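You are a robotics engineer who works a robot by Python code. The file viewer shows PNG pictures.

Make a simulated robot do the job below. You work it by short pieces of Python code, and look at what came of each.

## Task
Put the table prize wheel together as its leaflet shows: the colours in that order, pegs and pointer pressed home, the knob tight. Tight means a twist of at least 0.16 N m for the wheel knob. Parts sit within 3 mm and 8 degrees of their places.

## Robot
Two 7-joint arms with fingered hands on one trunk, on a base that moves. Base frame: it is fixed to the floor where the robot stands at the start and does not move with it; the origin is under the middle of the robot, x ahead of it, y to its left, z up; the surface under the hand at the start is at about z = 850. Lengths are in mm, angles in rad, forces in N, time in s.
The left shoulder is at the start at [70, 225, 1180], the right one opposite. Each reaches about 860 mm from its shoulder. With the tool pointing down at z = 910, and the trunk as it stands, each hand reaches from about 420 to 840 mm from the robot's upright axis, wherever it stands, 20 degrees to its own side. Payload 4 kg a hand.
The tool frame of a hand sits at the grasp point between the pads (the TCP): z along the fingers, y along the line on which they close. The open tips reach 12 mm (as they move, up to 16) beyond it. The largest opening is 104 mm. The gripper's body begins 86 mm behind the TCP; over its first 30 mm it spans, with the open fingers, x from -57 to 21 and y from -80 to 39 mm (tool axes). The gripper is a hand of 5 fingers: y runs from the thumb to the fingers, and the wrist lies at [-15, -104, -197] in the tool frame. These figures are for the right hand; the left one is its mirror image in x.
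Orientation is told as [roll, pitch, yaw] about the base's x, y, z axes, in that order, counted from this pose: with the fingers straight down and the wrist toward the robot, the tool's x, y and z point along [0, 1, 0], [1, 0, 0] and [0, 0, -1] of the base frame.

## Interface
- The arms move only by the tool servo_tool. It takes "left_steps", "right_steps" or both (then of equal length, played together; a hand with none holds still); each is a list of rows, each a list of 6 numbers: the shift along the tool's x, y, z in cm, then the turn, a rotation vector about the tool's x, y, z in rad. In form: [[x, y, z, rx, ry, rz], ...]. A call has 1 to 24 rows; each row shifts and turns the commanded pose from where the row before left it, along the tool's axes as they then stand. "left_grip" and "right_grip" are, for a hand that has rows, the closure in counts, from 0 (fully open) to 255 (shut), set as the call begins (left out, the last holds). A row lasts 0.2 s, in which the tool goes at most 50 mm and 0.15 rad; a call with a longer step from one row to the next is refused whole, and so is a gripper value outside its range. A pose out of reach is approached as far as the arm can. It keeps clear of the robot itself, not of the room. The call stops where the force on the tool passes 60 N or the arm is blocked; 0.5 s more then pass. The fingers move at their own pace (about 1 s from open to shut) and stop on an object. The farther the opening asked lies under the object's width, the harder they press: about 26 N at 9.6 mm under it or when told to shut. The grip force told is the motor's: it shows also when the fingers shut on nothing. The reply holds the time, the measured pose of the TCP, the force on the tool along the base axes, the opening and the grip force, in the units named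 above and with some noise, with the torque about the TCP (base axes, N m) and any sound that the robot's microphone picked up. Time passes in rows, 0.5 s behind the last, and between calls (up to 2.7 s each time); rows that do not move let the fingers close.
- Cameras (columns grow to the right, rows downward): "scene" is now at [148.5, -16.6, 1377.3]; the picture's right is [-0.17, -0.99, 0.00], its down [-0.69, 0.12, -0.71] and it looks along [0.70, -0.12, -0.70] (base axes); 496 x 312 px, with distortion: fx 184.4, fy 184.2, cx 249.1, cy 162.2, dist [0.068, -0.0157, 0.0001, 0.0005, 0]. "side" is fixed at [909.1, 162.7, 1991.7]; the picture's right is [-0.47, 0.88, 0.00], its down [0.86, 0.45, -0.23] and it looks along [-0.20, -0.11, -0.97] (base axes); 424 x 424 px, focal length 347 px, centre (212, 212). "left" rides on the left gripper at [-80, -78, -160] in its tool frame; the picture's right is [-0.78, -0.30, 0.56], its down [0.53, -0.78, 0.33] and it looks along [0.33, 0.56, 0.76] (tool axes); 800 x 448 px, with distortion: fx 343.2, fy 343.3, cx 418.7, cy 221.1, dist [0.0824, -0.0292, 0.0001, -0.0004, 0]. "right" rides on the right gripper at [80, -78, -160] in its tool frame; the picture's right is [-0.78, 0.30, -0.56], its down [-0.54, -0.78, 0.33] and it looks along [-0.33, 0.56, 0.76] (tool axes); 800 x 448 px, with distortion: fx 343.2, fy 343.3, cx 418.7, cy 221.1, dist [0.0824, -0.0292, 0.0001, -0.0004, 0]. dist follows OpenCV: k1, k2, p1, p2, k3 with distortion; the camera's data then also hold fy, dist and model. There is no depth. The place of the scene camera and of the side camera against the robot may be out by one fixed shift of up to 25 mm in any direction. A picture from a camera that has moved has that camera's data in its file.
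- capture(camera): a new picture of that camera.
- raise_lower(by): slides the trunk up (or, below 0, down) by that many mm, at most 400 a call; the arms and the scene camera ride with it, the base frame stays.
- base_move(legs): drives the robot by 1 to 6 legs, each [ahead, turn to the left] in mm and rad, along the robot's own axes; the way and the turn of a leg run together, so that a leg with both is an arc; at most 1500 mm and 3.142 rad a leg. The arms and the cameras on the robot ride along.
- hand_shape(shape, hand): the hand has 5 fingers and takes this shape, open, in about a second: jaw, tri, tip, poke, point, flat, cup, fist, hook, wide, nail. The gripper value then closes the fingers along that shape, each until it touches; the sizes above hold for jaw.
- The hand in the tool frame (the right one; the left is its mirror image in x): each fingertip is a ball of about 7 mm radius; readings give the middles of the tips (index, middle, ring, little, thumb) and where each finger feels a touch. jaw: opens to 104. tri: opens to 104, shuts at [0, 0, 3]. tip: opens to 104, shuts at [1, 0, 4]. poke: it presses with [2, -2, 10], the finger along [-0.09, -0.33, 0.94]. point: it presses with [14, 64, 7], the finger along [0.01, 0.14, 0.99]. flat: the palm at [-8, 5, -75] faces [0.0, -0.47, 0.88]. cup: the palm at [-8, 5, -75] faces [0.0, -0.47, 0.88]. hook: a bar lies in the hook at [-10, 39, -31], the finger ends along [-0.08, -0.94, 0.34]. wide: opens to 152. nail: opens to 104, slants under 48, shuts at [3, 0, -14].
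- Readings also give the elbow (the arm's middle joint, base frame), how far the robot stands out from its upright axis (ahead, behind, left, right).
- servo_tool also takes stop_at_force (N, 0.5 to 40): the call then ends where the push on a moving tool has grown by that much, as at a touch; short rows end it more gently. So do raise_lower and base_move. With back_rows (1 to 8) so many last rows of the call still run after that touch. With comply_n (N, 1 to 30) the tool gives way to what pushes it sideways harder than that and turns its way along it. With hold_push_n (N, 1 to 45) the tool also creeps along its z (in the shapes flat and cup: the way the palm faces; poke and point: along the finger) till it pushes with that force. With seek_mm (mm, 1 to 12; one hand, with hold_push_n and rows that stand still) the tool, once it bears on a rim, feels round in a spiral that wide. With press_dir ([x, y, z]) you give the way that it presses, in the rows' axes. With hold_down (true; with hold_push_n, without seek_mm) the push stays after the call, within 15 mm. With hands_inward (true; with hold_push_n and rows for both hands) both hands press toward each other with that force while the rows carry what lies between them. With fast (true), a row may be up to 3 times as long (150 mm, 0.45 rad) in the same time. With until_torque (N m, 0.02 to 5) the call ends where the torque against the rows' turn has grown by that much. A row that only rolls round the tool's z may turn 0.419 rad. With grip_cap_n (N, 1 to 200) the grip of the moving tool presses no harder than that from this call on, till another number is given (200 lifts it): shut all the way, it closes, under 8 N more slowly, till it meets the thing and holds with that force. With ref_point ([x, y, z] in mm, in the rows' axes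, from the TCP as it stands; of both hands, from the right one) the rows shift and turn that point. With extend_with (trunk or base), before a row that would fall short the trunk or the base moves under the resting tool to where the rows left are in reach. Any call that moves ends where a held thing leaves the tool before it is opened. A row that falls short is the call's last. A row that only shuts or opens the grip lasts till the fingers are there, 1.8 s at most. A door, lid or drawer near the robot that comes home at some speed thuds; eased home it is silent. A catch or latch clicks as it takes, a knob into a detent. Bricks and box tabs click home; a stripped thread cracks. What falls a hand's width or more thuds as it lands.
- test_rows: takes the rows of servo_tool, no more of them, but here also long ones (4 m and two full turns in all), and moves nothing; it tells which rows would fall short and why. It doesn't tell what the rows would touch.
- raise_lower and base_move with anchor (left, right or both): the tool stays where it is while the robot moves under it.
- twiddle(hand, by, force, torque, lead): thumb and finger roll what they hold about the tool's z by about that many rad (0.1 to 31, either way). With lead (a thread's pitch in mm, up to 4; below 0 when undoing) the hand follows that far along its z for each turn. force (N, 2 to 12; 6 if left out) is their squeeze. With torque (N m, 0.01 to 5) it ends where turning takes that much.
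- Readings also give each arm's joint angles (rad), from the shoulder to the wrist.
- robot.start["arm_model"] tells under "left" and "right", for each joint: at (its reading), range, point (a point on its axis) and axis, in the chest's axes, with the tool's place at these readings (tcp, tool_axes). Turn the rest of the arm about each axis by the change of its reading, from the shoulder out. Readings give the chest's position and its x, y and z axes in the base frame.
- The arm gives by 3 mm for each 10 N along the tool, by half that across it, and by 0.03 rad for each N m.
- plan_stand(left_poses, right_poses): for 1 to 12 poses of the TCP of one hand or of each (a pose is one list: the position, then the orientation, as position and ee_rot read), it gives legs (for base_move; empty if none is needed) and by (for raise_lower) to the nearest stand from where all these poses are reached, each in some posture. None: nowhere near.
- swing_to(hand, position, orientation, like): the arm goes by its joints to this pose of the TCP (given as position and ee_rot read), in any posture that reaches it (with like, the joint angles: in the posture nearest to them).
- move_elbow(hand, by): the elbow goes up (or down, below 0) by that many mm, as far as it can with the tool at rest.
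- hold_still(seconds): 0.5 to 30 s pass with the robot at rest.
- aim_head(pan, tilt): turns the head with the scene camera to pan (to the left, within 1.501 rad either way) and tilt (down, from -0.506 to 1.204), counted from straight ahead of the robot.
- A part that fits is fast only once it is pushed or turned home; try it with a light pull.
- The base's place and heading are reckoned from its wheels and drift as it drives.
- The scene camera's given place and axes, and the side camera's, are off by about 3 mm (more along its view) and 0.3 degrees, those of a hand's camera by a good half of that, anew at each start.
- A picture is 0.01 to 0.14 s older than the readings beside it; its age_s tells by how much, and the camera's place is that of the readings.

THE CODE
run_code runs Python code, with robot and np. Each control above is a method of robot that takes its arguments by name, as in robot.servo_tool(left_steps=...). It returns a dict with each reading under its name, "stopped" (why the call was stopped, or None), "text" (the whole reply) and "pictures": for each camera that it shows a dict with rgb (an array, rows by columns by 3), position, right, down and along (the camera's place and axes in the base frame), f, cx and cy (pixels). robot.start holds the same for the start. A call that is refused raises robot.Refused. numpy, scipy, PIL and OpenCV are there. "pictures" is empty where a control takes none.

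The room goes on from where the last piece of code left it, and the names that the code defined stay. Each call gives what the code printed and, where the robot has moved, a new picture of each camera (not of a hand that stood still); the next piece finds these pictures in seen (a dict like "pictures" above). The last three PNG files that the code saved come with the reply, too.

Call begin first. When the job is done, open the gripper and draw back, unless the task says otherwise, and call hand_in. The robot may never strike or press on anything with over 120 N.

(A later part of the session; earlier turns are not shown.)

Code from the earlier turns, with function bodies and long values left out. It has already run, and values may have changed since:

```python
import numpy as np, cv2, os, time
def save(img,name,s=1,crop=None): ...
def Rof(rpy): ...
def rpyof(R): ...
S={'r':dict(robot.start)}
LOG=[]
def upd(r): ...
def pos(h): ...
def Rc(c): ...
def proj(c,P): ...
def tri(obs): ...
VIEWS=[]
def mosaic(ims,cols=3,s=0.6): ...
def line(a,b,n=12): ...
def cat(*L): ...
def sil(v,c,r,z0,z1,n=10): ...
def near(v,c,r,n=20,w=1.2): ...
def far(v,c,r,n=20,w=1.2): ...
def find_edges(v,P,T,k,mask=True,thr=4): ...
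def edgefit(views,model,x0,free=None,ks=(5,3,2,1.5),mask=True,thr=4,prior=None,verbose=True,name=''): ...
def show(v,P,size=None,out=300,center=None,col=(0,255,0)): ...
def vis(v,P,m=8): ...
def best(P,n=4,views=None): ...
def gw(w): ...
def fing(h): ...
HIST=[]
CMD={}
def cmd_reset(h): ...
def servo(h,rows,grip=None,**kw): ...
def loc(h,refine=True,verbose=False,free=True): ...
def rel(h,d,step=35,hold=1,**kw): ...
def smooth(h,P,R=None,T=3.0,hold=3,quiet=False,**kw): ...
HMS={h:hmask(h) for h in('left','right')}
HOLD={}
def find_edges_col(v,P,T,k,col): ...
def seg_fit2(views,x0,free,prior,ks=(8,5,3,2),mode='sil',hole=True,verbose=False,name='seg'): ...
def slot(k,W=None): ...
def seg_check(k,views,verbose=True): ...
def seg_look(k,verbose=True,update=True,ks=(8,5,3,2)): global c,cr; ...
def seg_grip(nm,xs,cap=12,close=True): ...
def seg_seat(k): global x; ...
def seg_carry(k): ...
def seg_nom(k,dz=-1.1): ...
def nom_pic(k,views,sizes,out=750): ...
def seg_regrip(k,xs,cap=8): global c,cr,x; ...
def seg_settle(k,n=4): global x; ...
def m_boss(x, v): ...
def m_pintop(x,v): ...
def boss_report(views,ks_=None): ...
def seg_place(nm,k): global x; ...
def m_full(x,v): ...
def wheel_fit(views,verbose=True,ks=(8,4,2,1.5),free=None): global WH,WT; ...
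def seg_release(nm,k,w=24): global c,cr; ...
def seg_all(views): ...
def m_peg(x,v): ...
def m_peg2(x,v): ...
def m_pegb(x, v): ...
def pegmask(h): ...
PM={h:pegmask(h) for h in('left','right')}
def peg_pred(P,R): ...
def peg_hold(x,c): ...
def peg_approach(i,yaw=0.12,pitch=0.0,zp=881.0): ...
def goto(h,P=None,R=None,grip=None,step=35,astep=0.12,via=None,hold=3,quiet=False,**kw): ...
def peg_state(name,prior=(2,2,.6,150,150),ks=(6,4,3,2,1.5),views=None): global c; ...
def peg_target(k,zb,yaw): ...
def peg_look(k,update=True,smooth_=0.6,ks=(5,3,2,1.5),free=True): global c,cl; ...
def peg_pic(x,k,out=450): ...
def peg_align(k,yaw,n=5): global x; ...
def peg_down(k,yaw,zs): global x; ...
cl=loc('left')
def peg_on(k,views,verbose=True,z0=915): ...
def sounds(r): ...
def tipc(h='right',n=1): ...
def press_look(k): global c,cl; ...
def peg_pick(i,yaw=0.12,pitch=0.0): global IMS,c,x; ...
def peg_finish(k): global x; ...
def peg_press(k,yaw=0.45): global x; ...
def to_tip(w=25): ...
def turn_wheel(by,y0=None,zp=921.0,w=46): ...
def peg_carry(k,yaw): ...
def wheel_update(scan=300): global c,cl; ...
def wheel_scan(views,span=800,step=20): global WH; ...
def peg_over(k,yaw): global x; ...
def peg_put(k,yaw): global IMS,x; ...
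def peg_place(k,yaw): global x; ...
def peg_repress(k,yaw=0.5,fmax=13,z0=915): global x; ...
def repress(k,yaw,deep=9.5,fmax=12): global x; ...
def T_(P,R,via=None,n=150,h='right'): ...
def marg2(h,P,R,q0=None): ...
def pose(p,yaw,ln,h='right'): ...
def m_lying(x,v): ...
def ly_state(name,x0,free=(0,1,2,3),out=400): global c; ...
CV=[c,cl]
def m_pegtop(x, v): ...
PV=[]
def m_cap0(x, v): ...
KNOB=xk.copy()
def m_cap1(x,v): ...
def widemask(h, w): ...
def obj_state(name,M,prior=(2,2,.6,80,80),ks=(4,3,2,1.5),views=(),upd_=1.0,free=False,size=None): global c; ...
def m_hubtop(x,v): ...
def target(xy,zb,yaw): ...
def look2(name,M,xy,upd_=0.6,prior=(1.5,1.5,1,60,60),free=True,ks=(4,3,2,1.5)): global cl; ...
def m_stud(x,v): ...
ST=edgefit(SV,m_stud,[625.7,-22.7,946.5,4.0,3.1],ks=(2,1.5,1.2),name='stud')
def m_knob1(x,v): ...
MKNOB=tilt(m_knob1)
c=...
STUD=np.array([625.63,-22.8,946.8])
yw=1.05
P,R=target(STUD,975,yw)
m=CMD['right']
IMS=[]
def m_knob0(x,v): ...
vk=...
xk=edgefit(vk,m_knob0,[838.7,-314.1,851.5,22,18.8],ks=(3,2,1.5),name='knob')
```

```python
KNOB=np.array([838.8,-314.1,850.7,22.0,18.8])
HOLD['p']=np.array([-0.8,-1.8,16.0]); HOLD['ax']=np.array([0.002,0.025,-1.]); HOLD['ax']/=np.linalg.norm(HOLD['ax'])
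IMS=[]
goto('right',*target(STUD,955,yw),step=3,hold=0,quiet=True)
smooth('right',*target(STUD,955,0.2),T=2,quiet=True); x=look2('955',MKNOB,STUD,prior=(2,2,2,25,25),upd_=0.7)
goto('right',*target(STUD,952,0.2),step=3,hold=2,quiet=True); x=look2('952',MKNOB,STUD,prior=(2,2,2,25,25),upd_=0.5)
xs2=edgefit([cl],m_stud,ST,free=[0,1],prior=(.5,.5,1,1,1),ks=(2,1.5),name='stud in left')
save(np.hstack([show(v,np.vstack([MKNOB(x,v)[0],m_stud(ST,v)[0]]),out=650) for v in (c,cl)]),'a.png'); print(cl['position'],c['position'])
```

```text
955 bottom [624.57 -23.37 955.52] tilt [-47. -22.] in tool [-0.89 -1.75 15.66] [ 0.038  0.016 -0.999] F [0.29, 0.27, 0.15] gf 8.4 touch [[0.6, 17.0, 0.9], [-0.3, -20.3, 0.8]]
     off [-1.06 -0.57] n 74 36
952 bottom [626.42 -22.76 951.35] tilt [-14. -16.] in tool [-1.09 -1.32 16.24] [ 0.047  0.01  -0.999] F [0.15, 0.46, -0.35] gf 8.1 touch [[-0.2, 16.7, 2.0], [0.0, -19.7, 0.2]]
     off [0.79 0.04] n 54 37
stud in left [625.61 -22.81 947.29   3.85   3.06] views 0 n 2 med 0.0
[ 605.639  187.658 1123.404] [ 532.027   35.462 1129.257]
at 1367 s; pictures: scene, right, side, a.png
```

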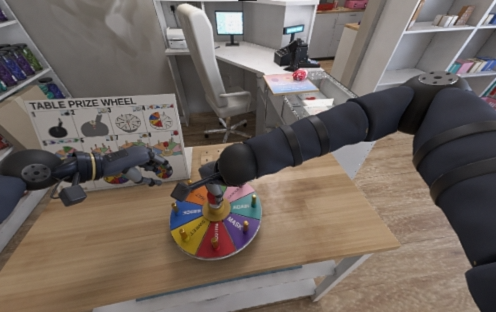

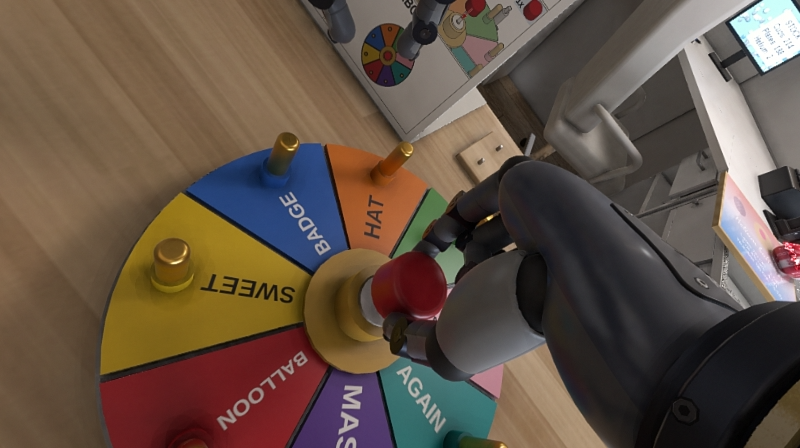

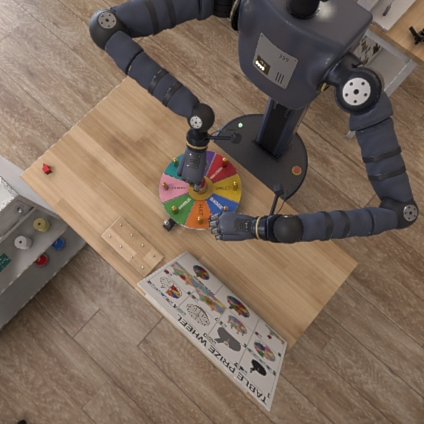

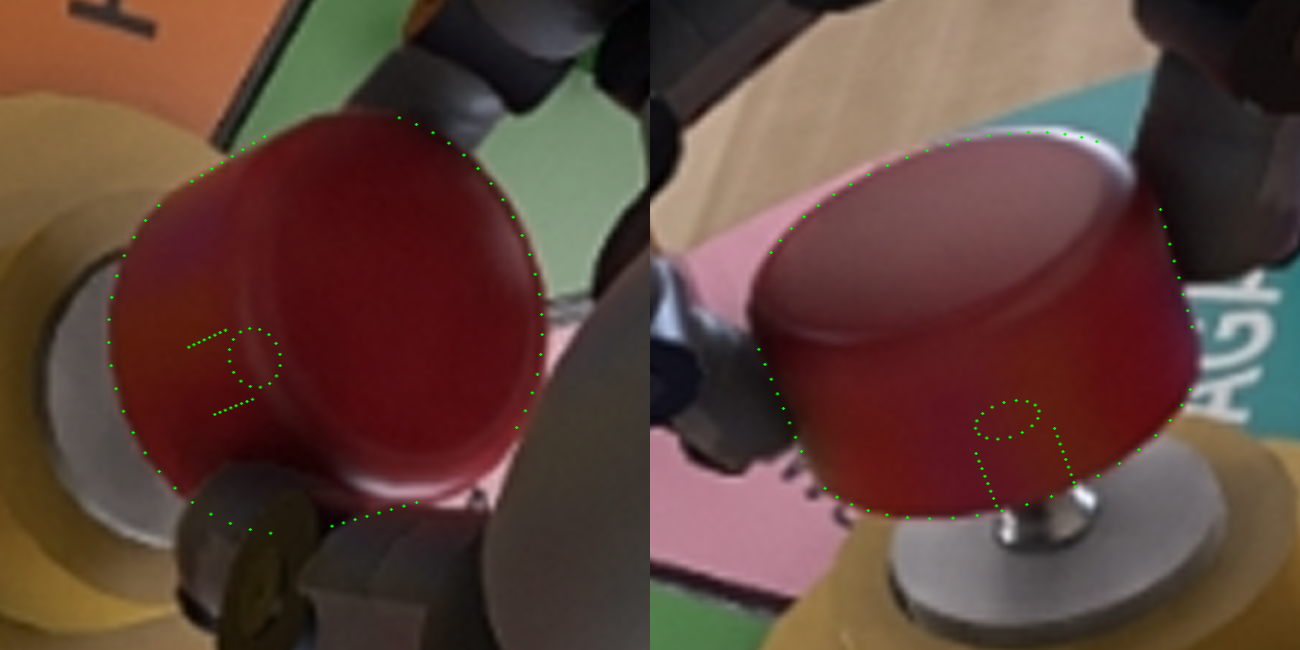

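```python
HOLD['p']=np.array([-1.15,-1.4,16.5]); HOLD['ax']=np.array([0.004,0.021,-1.]); HOLD['ax']/=np.linalg.norm(HOLD['ax'])
goto('left',[725,150,985],[-0.1,-0.6,-1.15]); loc('left',verbose=True)
yw=1.45
print(T_(*target(STUD,945,-1.0),via=[target(STUD,955,yw),target(STUD,945,yw),target(STUD,945,0.2)],n=300))
smooth('right',*target(STUD,955,yw),T=2.4,quiet=True); c=loc('right',verbose=True)
for zb in (951,949.5,948.8):
    goto('right',*target(STUD,zb,yw),step=2,hold=2,quiet=True,stop_at_force=3); c=loc('right'); xk=peg_pred(c['P'],c['R']); print((xk[:3]-STUD).round(2),xk[3:].round(0),c['nin'])
r=goto('right',*target(STUD,938,yw),step=0.7,hold=2,stop_at_force=2.5); print(sounds(r))
IMS=[]; x=obj_state('touch',MKNOB,prior=(1,1,1,3,3),upd_=0); print((x[:3]-STUD).round(2))
cl=loc('left'); save(np.hstack([show(v,np.vstack([MKNOB(x,v)[0]]),out=600) for v in (c,cl)]),'a.png')
```

```text
l p=[725.9 150.  984.8] rpy=[-0.102, -0.602, -1.152] F=[0.6 0.2 0. ] T=[ 0.03 -0.02  0.  ] w=21.4 gf=0.0 stop=None
l loc [725.96 149.19 985.18] [-0.1, -0.6023, -1.1531] d [-0.18 -0.81  0.32] n 8 sd [0.36 0.22 0.26]
ok
r loc [623.98 -21.76 971.26] [0.0046, -0.0266, 1.4451] d [0.01 0.33 0.18] n 79 sd [0.32 0.26 0.22]
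[-0.25 -0.68  4.  ] [-3.  3.] 88
[0.54 0.24 2.85] [-3.  4.] 72
[0.98 0.54 2.43] [-6. -5.] 78
r p=[625.1 -20.1 955.4] rpy=[0.001, -0.02, 1.445] F=[ 0.3 -0.5 -0.8] T=[ 0.    0.   -0.02] w=30.0 gf=7.9 stop=None
[]
touch bottom [626.78 -21.31 935.09] tilt [-1. -2.] in tool [-1.36 -1.62 19.76] [ 0.004  0.021 -1.   ] F [0.09, -0.27, -0.78] gf 7.9 touch [[-0.1, 17.3, 1.7], [-0.6, -20.4, 1.6]]
[  1.15   1.49 -11.71]
at 1378 s; pictures: scene, right, left, side, a.png
```

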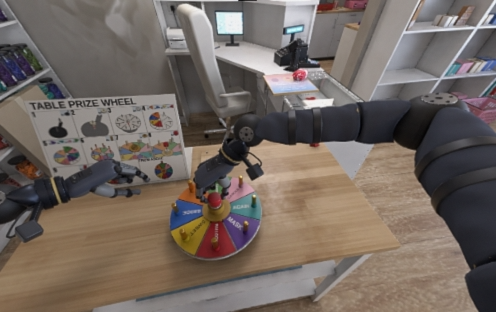

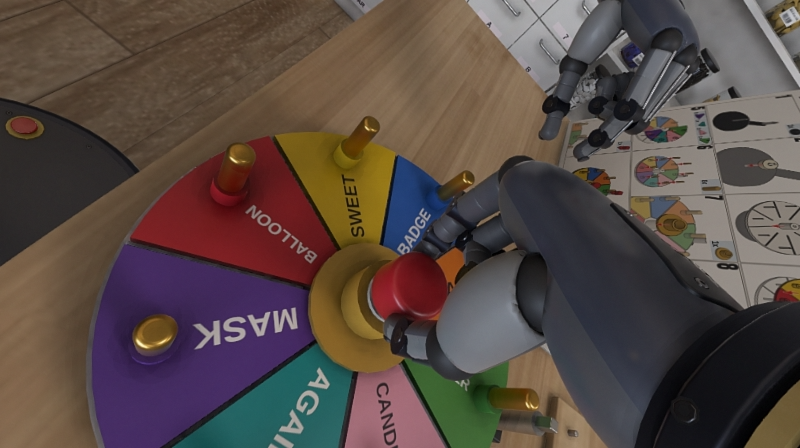

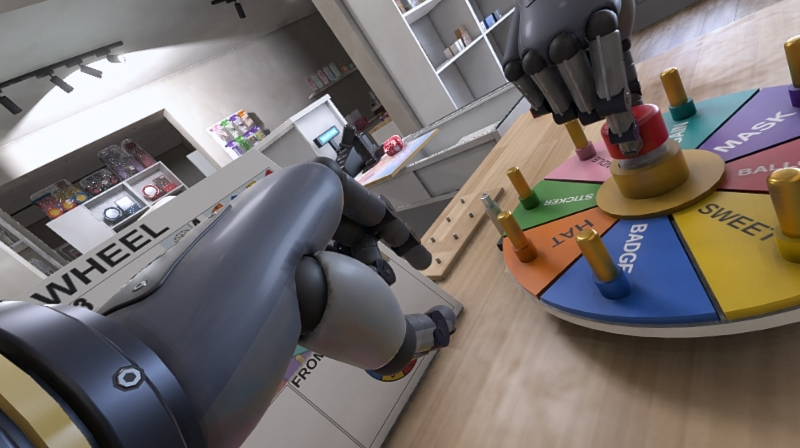

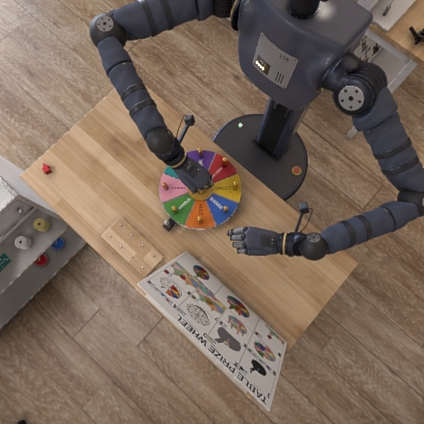

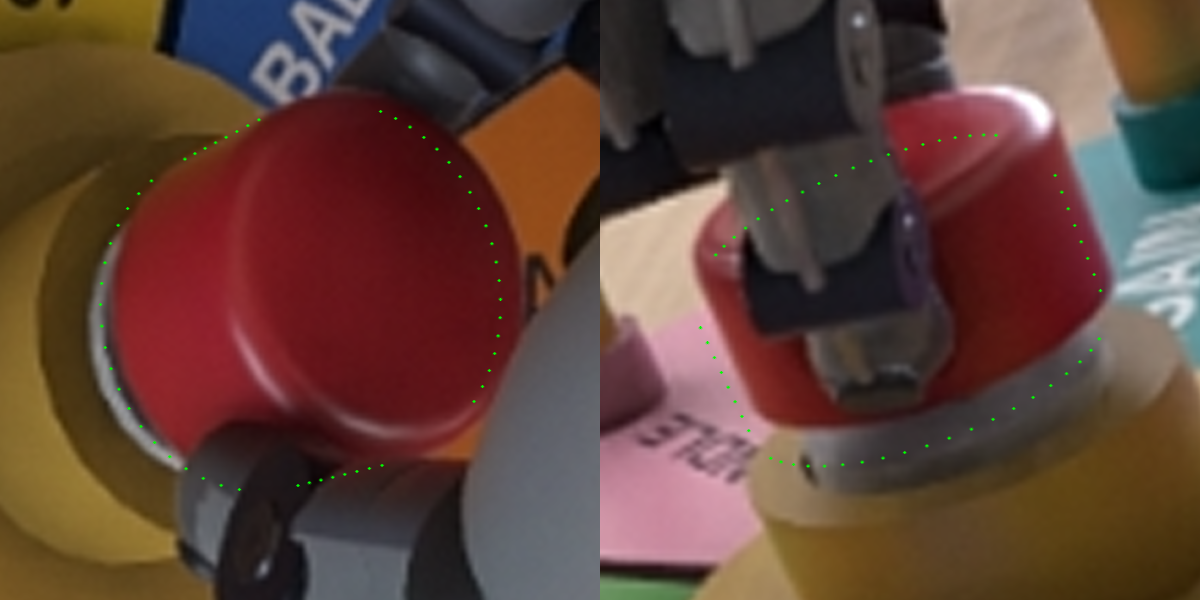

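```python
print((peg_pred(c['P'],c['R'])[:3]-STUD).round(2), CMD['right']['P'].round(2), c['P'].round(2))
c=loc('right'); print(CMD['right']['P'].round(2))
r=goto('right',*target(STUD,931,yw),step=0.6,hold=2,stop_at_force=2.5); print(sounds(r))
c=loc('right',free=False); x=peg_pred(c['P'],c['R']); print((x[:3]-STUD).round(2),x[2])
cl=loc('left'); save(np.hstack([show(v,np.vstack([MKNOB(x,v)[0]]),out=600) for v in (c,cl)]),'a.png')
```

```text
[ 0.97  1.67 -8.45] [624.68 -21.62 954.53] [625.62 -19.94 954.88]
[624.91 -21.22 954.62]
r p=[624.4 -21.3 953. ] rpy=[0.001, -0.02, 1.445] F=[ 0.5 -0.9 -1.8] T=[ 0.   -0.03  0.  ] w=28.8 gf=8.3 stop=stopped in row 4 (right hand): the force on the tool changed by as much as was asked; the commanded pose now lies on the row's line, as far along as the tool got
[]
[  0.79   0.46 -10.25] 936.5459467167177
at 1379 s; pictures: scene, side, a.png
```

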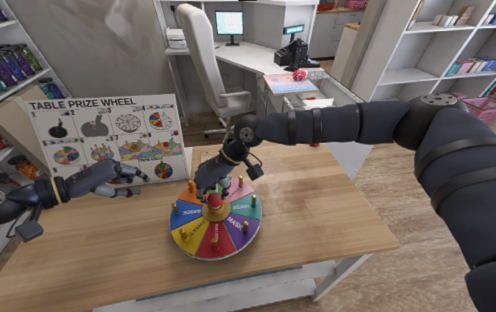

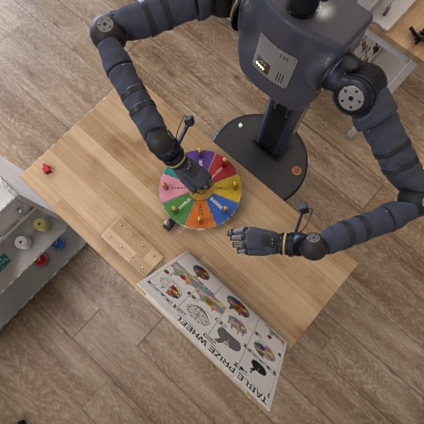

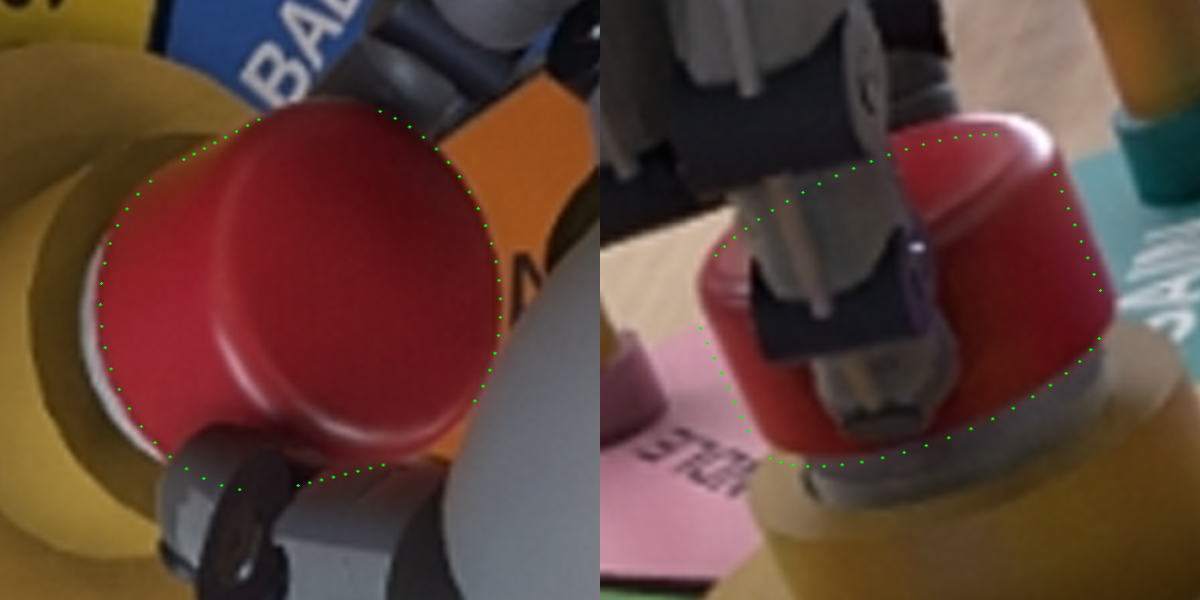

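```python
def knob_h(name=''):
    global c,cl
    c=loc('right',free=False); c['mask']=widemask('right',0); cl=loc('left'); cl['mask']=HMS['left']
    best_=None
    for z0 in (932.5,934.5,936.5,938.5):
        x=edgefit([c,cl],MKNOB,[*STUD[:2],z0,0,0],prior=(.4,.4,3,8,8),ks=(4,3,2,1.5),verbose=False)
        sc=0
        for v in (c,cl):
            P_,T__=MKNOB(x,v); q,n,ok,b=find_edges(v,P_,T__,1.2,True,4); sc+=np.minimum(b[ok],25).sum()
        if best_ is None or sc>best_[0]: best_=(sc,x)
    x=best_[1]; r=LOG[-1]
    print(name,'knob bottom',x[:3].round(2),'tilt',x[3:].round(0),'in tool',(c['R'].T@(x[:3]-c['P'])).round(2),'tcp z',c['P'][2].round(2),'yaw',round(rpyof(c['R'])[2],2),'F',r.get('right_mean force',r['right_wrist_force']),'T',r['right_wrist_torque'],'gf',r['right_grip_force'])
    save(np.hstack([show(v,MKNOB(x,v)[0],out=500) for v in (c,cl)]),'a.png'); return x
x=knob_h('before')
axk=-HOLD['ax']; n=20
rows=[[0]*6]*3+[[0,0,0,*(axk*0.115)]]*n+[[0]*6]
r=servo('right',rows,hold_push_n=3,ref_point=HOLD['p'].tolist(),until_torque=0.15); print(r['text'][:1500]); x=knob_h('stroke 1')
```

```text
before knob bottom [625.39 -22.91 937.25] tilt [-13.  -0.] in tool [-0.2  -2.08 15.76] tcp z 953.05 yaw 1.45 F [0.5, -0.9, -1.8] T [0.0, -0.03, 0.0] gf 8.3
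clock: 1384.5
left_position: [725.4, 149.6, 985.1]
left_ee_rot: [-0.1, -0.602, -1.154]
left_wrist_force: [-0.1, 0.8, 1.2]
left_wrist_torque: [0.01, -0.03, -0.03]
left_grip_width: 21.4
left_grip_force: 0.0
left_shape: tip
left_fingertips: [[0.3, 19.2, 4.5], [8.1, -4.4, -47.4], [24.7, -6.8, -54.9], [36.4, -8.5, -62.1], [-0.1, -20.3, 3.1]]
left_joint angles: [0.387, 1.173, -0.515, 1.885, 2.133, -0.602, -0.932]
left_elbow: [435.3, 537.1, 1084.8]
right_position: [627.5, -21.5, 951.8]
right_ee_rot: [0.011, -0.022, -0.85]
right_wrist_force: [-4.0, -2.4, 2.0]
right_wrist_torque: [-0.01, -0.03, 0.07]
right_grip_width: 29.7
right_grip_force: 8.5
right_shape: tip
right_fingertips: [[0.1, 21.2, 3.9], [-7.6, -2.2, -59.3], [-25.4, -3.9, -65.2], [-37.4, -5.6, -70.9], [-0.4, -24.0, 2.9]]
right_touch: [[-0.4, 17.6, 2.7], -, -, -, [-1.0, -18.8, 1.2]]
right_joint angles: [1.463, 0.072, -1.66, 1.817, 0.941, -1.957, 2.274]
right_elbow: [502.4, -258.9, 1170.5]
right joints allow a turn about the tool's z of: [0.873, -4.887]
trunk travel left (down, up): [-702.0, 238.0]
robot x, y, heading: [169.7, 63.1, -0.249]
stands out: [560.0, 270.0, 602.0, 308.0]
chest position: [174.1, 60.3, 1206.2]
chest axes: [[0.9693, -0.2459, 0.0006], [0.2459, 0.9693, 0.0005], [-0.0007, -0.0003, 1.0]]
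head pan, tilt: [-0.168, 0.775]
stroke 1 knob bottom [625.25 -22.4  937.52] tilt [-51.  -0.] in tool [-2.07 -1.43 14.51] tcp z 952.09 yaw -0.85 F [-4.0, -2.4, 2.0] T [-0.01, -0.03, 0.07] gf 8.5
at 1384 s; pictures: scene, right, side, a.png
```

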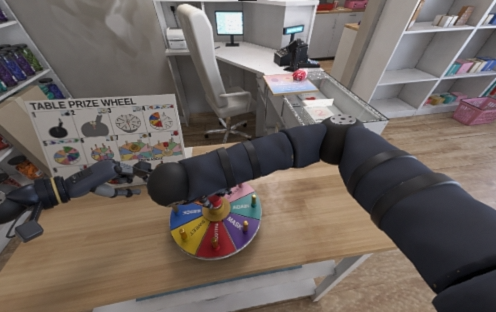

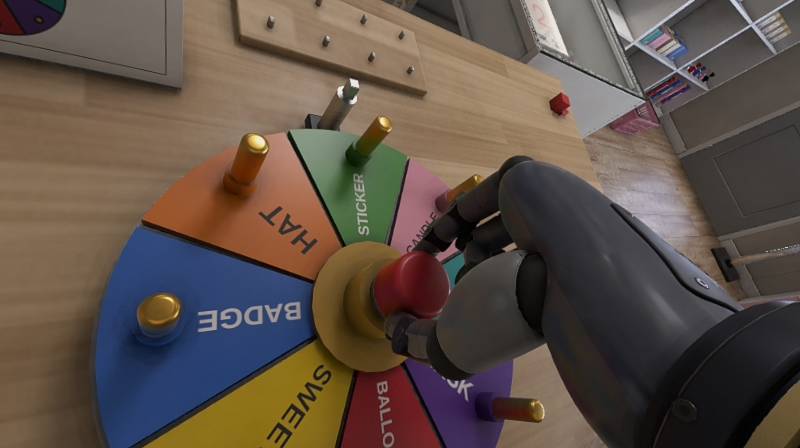

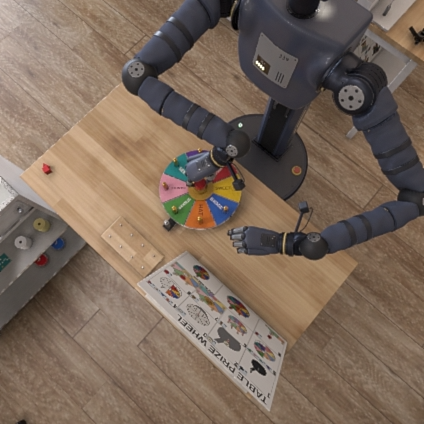

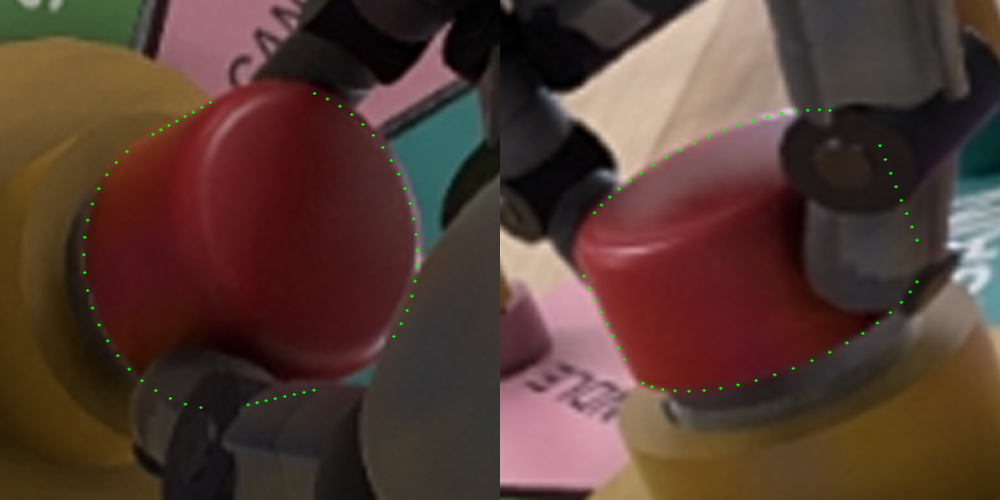

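```python
def meanF(n=4):
    r=servo('right',[[0]*6]*n); return np.array(r['right_mean force']),np.array(r['right_wrist_torque'])
for i in range(3):
    F,Tq=meanF(); print(F,Tq,pos('right'))
    if np.linalg.norm(F[:2])<1: break
    rel('right',[F[0]*0.3,F[1]*0.3,0],step=1,quiet=True)
z0=pos('right')[2]
for i in range(3):
    rel('right',[0,0,1.0],step=1,quiet=True); F,Tq=meanF(); print('pull',F,Tq,pos('right'))
    if F[2]<-2.5: break
x=knob_h('pulled')
```

```text
[-3.4  -2.65  1.94] [0.02 0.03 0.02] [627.5 -21.5 951.7]
[-2.52 -3.01  2.35] [-0.04  0.    0.06] [627.3 -21.3 951.6]
[-2.69 -0.99  4.23] [-0.04  0.01  0.04] [627.3 -22.  951.3]
pull [0.13 0.35 0.91] [-0.05  0.    0.03] [625.5 -23.1 951.5]
pull [ 2.07  1.16 -1.44] [-0.01  0.   -0.01] [625.1 -23.6 951.1]
pull [ 1.46  1.75 -1.69] [0.02 0.   0.03] [625.3 -23.8 951.2]
pulled knob bottom [625.69 -22.84 937.67] tilt [-48.  -1.] in tool [ 0.35 -0.82 14.41] tcp z 952.09 yaw -0.85 F [1.46, 1.75, -1.69] T [0.02, 0.0, 0.03] gf 7.7
at 1394 s; pictures: scene, side, a.png
```

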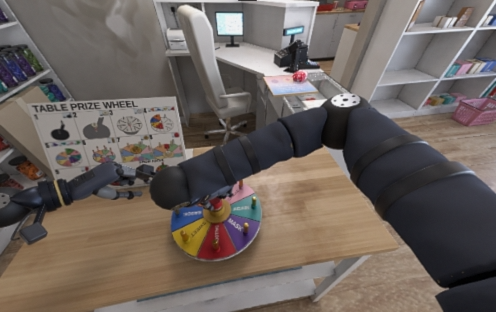

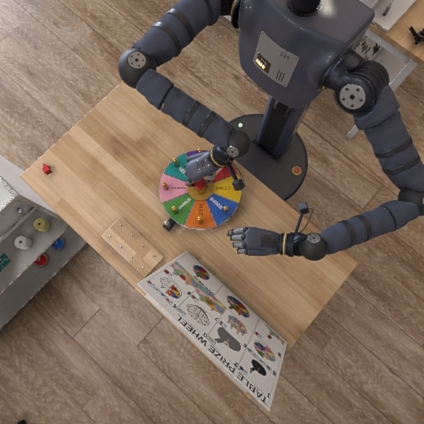

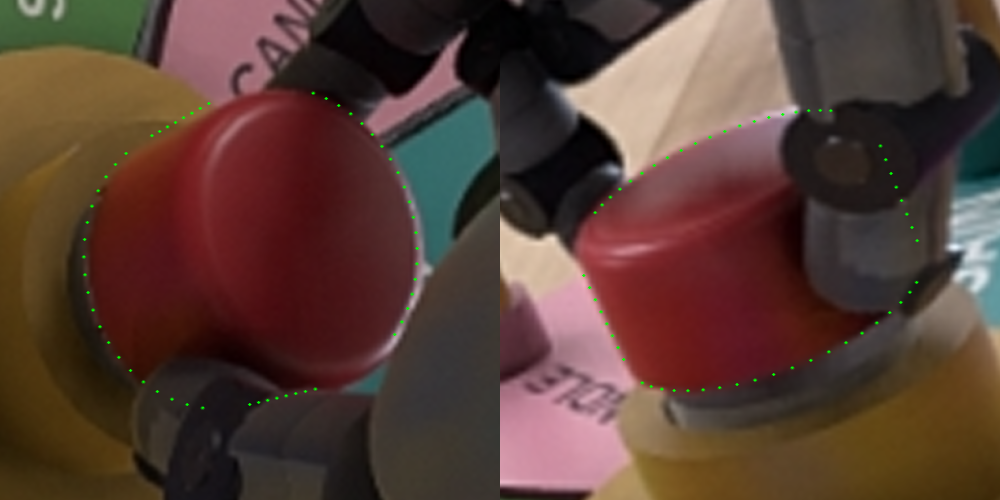

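```python
servo('right',[[0]*6]*3,gw(52)); cmd_reset('right'); loc('right')
pinK=np.array([0,-1.6,3.5])
def kpose(zp,yaw): R=Rof([0,-0.02,yaw]); return np.r_[STUD[:2],zp]-R@pinK,R
rel('right',[0,0,25],step=6,quiet=True,hold=0)
smooth('right',*kpose(985,0.2),T=2,quiet=True); x=knob_h('free'); wheel_update(); print(x)
```

```text
free knob bottom [625.92 -23.47 936.92] tilt [-30.  -0.] in tool [-0.88 -2.89 51.97] tcp z 988.93 yaw 0.2 F [0.24, -0.23, 0.07] T [0.01, -0.01, 0.0] gf 0.1
   wheel [ 625.92  -22.39  894.71 5980.46   -3.6    -2.28]
   colour score 0.072 moved -1
[625.918 -23.466 936.915 -29.899  -0.119]
at 1400 s; pictures: scene, right, side, a.png
```

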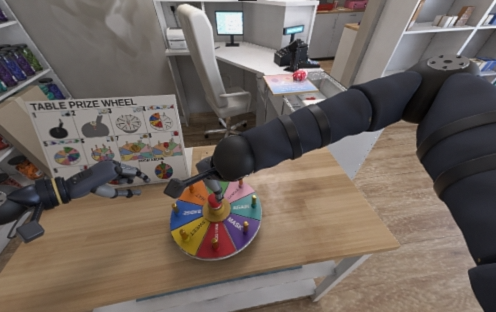

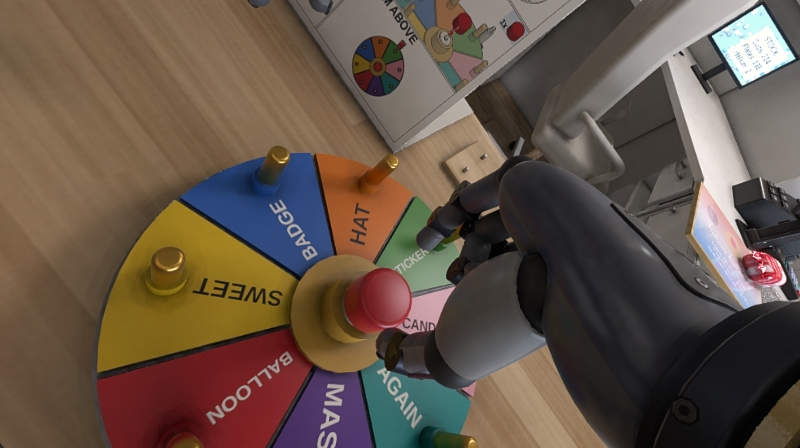

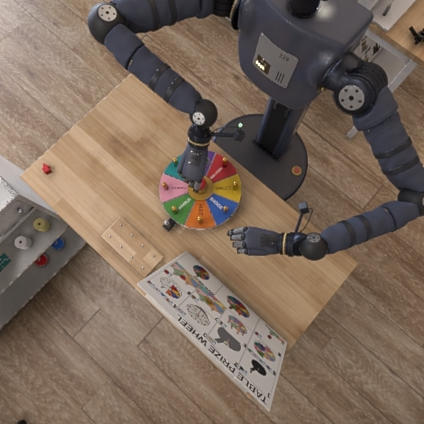

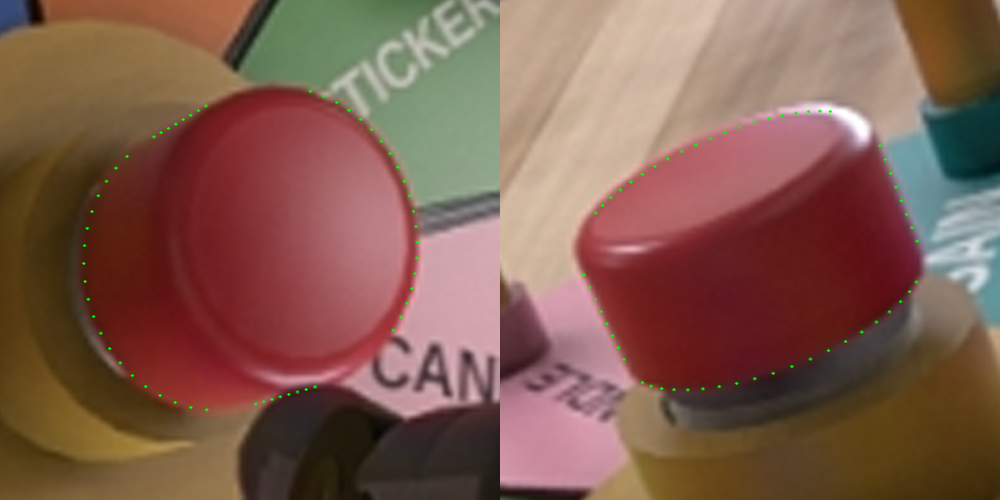

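```python
def m_kbot(x,v): return near(v,[x[0],x[1],x[2]],18.8,30,1.0)
def m_colr(x,v): return cat(near(v,[x[0],x[1],x[2]+4.52],41.85,30,1.3),near(v,[x[0],x[1],x[2]+28.46],22.94,20,1.2))
def kz(z0,name=''):
    global cl
    cl=loc('left'); cl['mask']=HMS['left']
    a=edgefit([cl],m_kbot,[*STUD[:2],z0],free=[2],ks=(3,2,1.5),verbose=False); b=edgefit([cl],m_colr,[625.9,-22.1,899.4],free=[2],ks=(2,1.5),verbose=False)
    print(name,'knob bottom',a[2].round(2),'cap',b[2].round(2),'rel',(a[2]-b[2]+899.4).round(2))
    IMS.append(show(cl,np.vstack([m_kbot(a,cl)[0],m_colr(b,cl)[0][30:]]),out=420,size=85,center=[625.6,-22.8,938])); return a[2]
IMS=[]; zk=kz(937,'free')
goto('right',*kpose(965,0.2),step=8,hold=1,quiet=True); loc('right')
goto('right',*kpose(zk+12.5,0.2),step=3,hold=1,quiet=True,stop_at_force=3); c=loc('right'); print((c['R'].T@(np.r_[STUD[:2],zk+12.5]-c['P'])).round(2))
r=upd(robot.twiddle(hand='right',by=6.28,force=6,lead=1.25,torque=0.1)); cmd_reset('right'); print('\n'.join(l for l in r['text'].split('\n') if not l.startswith('left')))
zk=kz(zk-1,'twiddled'); save(np.hstack(IMS),'a.png')
```

```text
free knob bottom 936.8 cap 899.71 rel 936.48
[ 0.61 -0.63  4.68]
clock: 1425.8
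right_position: [626.5, -23.6, 952.5]
right_ee_rot: [-0.001, -0.02, 0.199]
right_wrist_force: [0.2, 0.0, 0.2]
right_mean force: [-0.03, 0.29, -0.16]
right_wrist_torque: [-0.01, 0.01, 0.04]
right_grip_width: 36.8
right_grip_force: 0.1
right_shape: tip
right_fingertips: [[8.3, 25.8, 4.8], [-7.2, -3.3, -51.0], [-24.9, -6.3, -57.7], [-37.1, -7.0, -63.9], [-8.0, -27.3, 3.2]]
right_joint angles: [1.695, 0.37, -1.899, 2.07, 0.834, -1.129, 1.503]
right_elbow: [462.8, -349.9, 1243.0]
trunk travel left (down, up): [-703.0, 237.0]
robot x, y, heading: [169.7, 63.1, -0.249]
stands out: [560.0, 270.0, 602.0, 394.0]
chest position: [173.4, 60.4, 1210.4]
chest axes: [[0.9693, -0.2458, -0.0002], [0.2458, 0.9693, -0.0001], [0.0002, 0.0001, 1.0]]
head pan, tilt: [-0.168, 0.775]
fingers rolled: 6.231
strokes: 10
twiddled knob bottom 934.93 cap 899.65 rel 934.69
at 1426 s; pictures: scene, right, side, a.png
```

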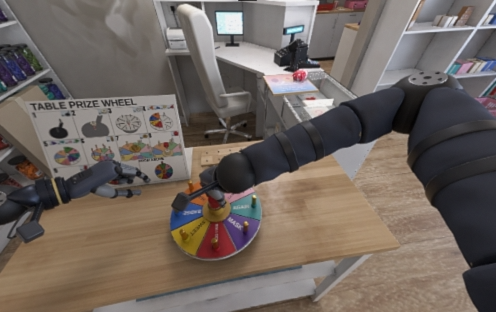

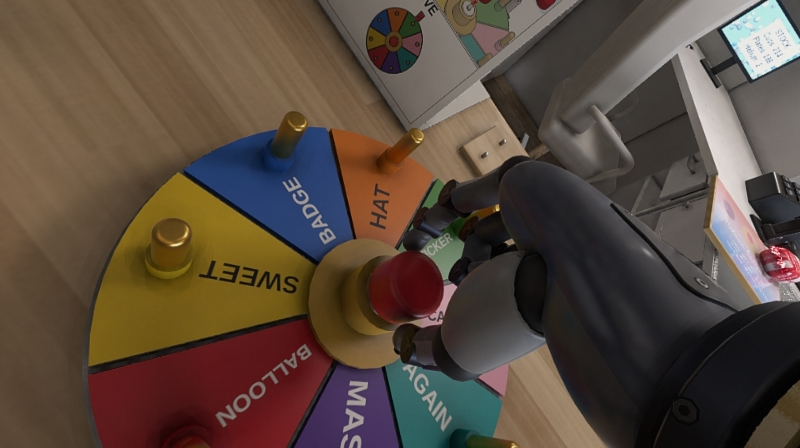

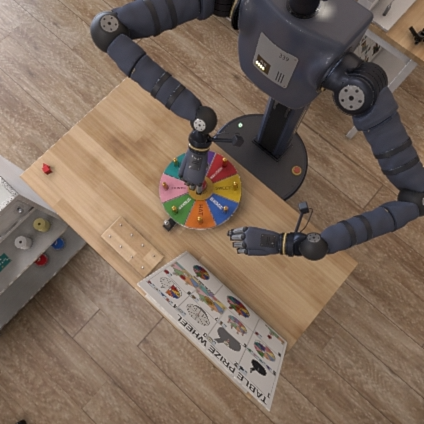

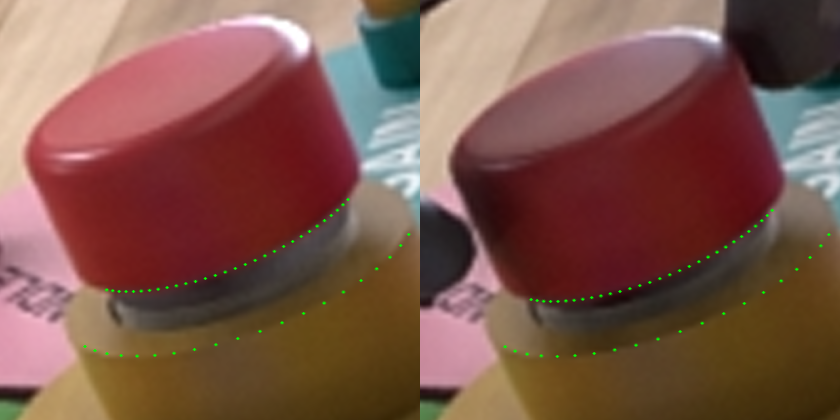

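```python
def tw(by,**kw):
    r=upd(robot.twiddle(hand='right',by=by,**kw)); cmd_reset('right')
    print([l for l in r['text'].split('\n') if any(l.startswith(s) for s in('stop','fingers','strokes','right_pos','right_wrist_t','heard','right_ee','twid','why','torque'))], r['stopped'], [k for k in r if k not in S0K]); return r
S0K=set(LOG[-1].keys())|{'pictures'}
r=tw(6.28,force=6,lead=1.6,torque=0.1); zk=kz(zk-1.5,'twiddled'); save(np.hstack(IMS[-3:]),'a.png')
```

```text
['right_position: [625.8, -23.8, 951.1]', 'right_ee_rot: [-0.001, -0.02, 0.199]', 'right_wrist_torque: [0.0, 0.0, 0.0]', 'fingers rolled: 6.091', 'strokes: 10', 'stopped: the twist at the wrist rose to the torque asked for'] the twist at the wrist rose to the torque asked for []
twiddled knob bottom 933.61 cap 899.64 rel 933.37
at 1449 s; pictures: scene, side, a.png
```

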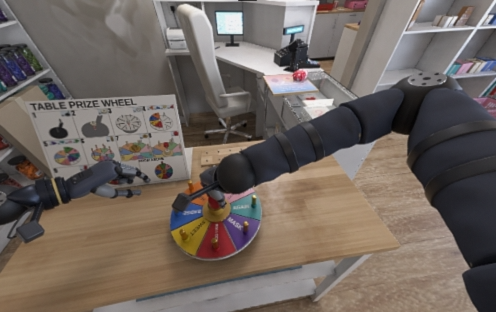

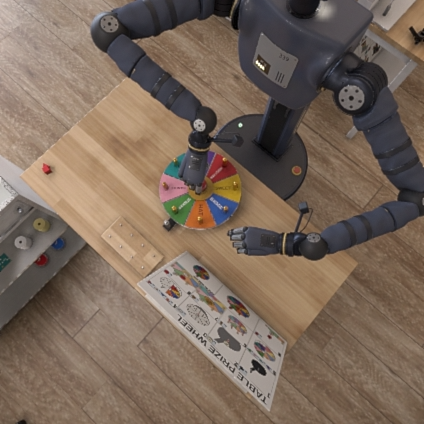

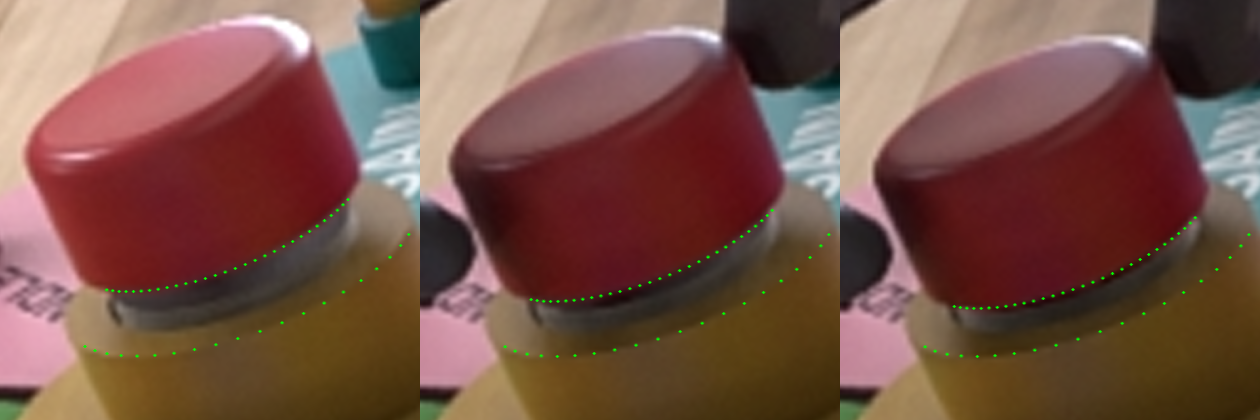

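```python
post0=np.array([778,-62.5,915.])
allv=[v for v in CV+HIST if vis(v,post0,25)]
allv.sort(key=lambda v:np.linalg.norm(v['position']-post0)); 
sel=[]
for v in allv:
    if all(np.linalg.norm(v['position']-u['position'])>45 for u in sel): sel.append(v)
print(len(sel),[ (v['hand'][0],v['position'].round(0).tolist()) for v in sel])
save(mosaic([show(v,np.array([post0]),size=70*250/np.linalg.norm(v['position']-post0),out=350,col=None) for v in sel[:12]],4,1),'a.png')
def torq(n=8):
    L=[]
    for i in range(n):
        r=upd(robot.hold_still(seconds=0.5)); L.append(np.r_[r.get('right_mean force',r['right_wrist_force']),r['right_wrist_torque']])
    L=np.array(L); return L.mean(0),L.std(0)
m0,s0=torq(10); print(m0.round(3),s0.round(3))
```

```text
8 [('r', [631.0, 91.0, 1111.0]), ('r', [535.0, -93.0, 1112.0]), ('r', [606.0, -139.0, 1170.0]), ('r', [614.0, -257.0, 1139.0]), ('r', [526.0, -73.0, 1159.0]), ('l', [606.0, 188.0, 1123.0]), ('l', [604.0, 268.0, 1078.0]), ('r', [475.0, -164.0, 1176.0])]
[-0.048 -0.006 -0.036 -0.003  0.002 -0.002] [0.188 0.156 0.246 0.021 0.025 0.023]
at 1454 s; pictures: scene, side, a.png
```

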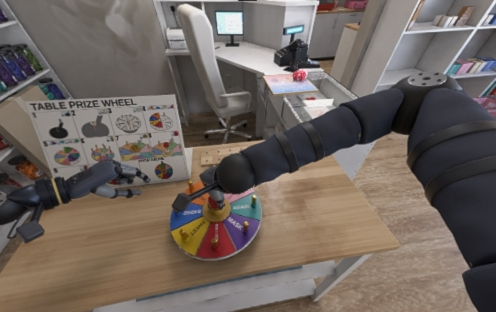

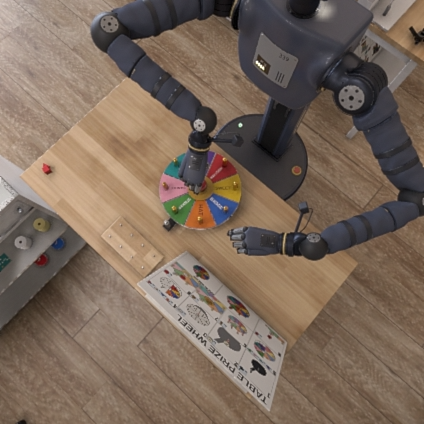

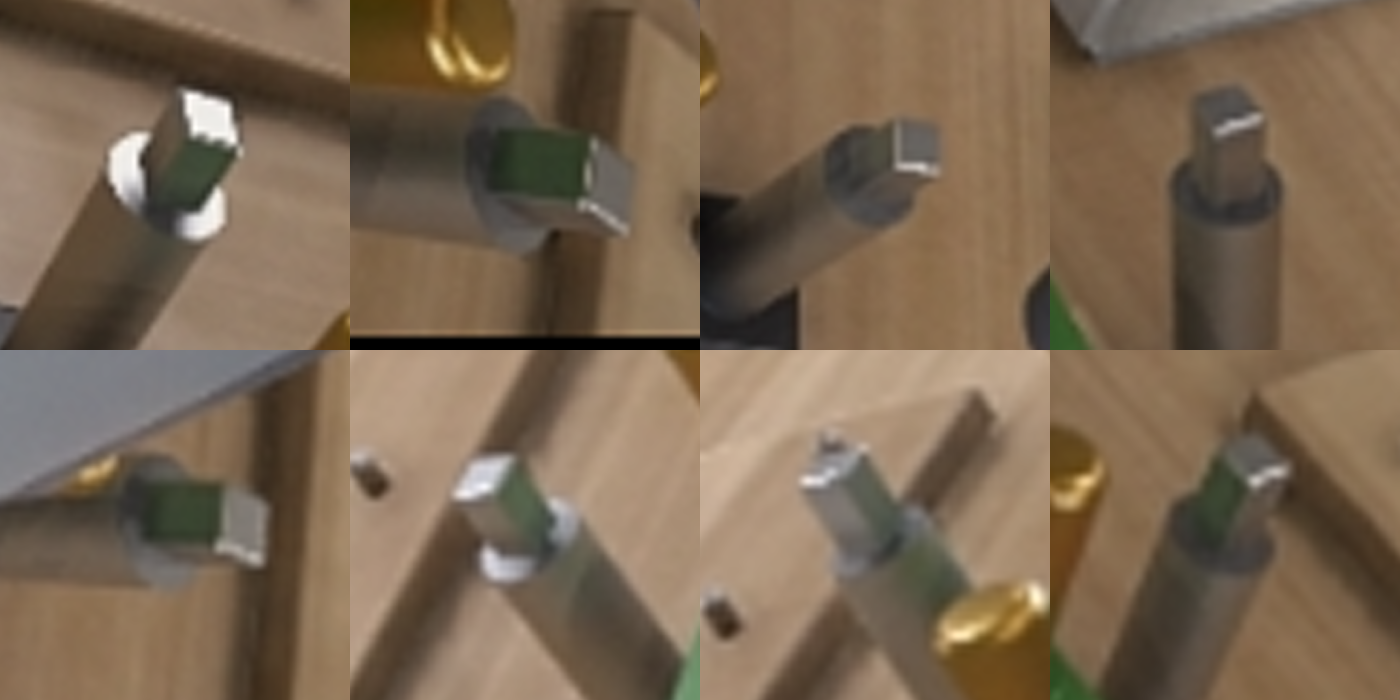

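```python
def box_edges(v,c,yaw,hx,hy,z0,z1,n=6,m=0.18,bottom=False):
    d=np.array([np.cos(yaw),np.sin(yaw),0]); e=np.array([-d[1],d[0],0]); C=np.array([c[0],c[1],0.])
    K=[C+sx*hx*d+sy*hy*e for sx,sy in((1,1),(-1,1),(-1,-1),(1,-1))]; N=[e,-d,-e,d]
    vis_=[np.dot(v['position']-K[i],N[i])>0 for i in range(4)]; L=[]
    seg=lambda a,b: line(a+(b-a)*m,b-(b-a)*m,n)
    Z=lambda z:np.array([0,0,z])
    for i in range(4):
        L.append((seg(K[i]+Z(z1),K[(i+1)%4]+Z(z1)),True))
        L.append((seg(K[i]+Z(z0),K[i]+Z(z1)),vis_[i] or vis_[i-1]))
        L.append((seg(K[i]+Z(z0),K[(i+1)%4]+Z(z0)),bottom and vis_[i]))
    return L
_VC={}
def frozen(key,v,L):
    k=(key,id(v.get('rgb',v)))
    if k not in _VC: _VC[k]=[b for _,b in L]
    return cat(*[l for (l,_),b in zip(L,_VC[k]) if b])
def m_post(x,v):
    # cx,cy,z shoulder,r,z top,half,yaw(mrad)
    L=box_edges(v,x[:2],x[6]/1000,x[5],x[5],x[2],x[4])+[(sil(v,x[:2],x[3],x[2]-22,x[2]-1.5,10),True),(near(v,x[:3],x[3],16,1.9),True)]
    return frozen('post',v,L)
o=tri([(sel[0],proj(sel[0],post0)[0]+(np.array([208,118])-175)*(70*250/np.linalg.norm(sel[0]['position']-post0))/350),(sel[3],proj(sel[3],post0)[0]+(np.array([1228-1050,108])-175)*(70*250/np.linalg.norm(sel[3]['position']-post0))/350)]); print(o)
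POST=edgefit(sel,m_post,[o[0][0],o[0][1],o[0][2]-16,7.5,o[0][2],3.7,-255],ks=(3,2,1.5,1.2),name='post')
save(mosaic([show(v,m_post(POST,v)[0],out=350) for v in sel[:8]],4,1),'a.png'); print(np.arctan2(*(POST[:2]-STUD[:2])[::-1]),np.linalg.norm(POST[:2]-STUD[:2]))
```

```text
(array([778.389, -62.527, 926.051]), [array([-0. , -0.2]), array([-0.1,  0.1])])
post [ 778.57  -62.19  912.44    7.76  925.89    3.82 -276.08] views 8 n 556 med 0.19
-0.25204473927357146 157.93075550779716
at 1454 s; pictures: a.png
```

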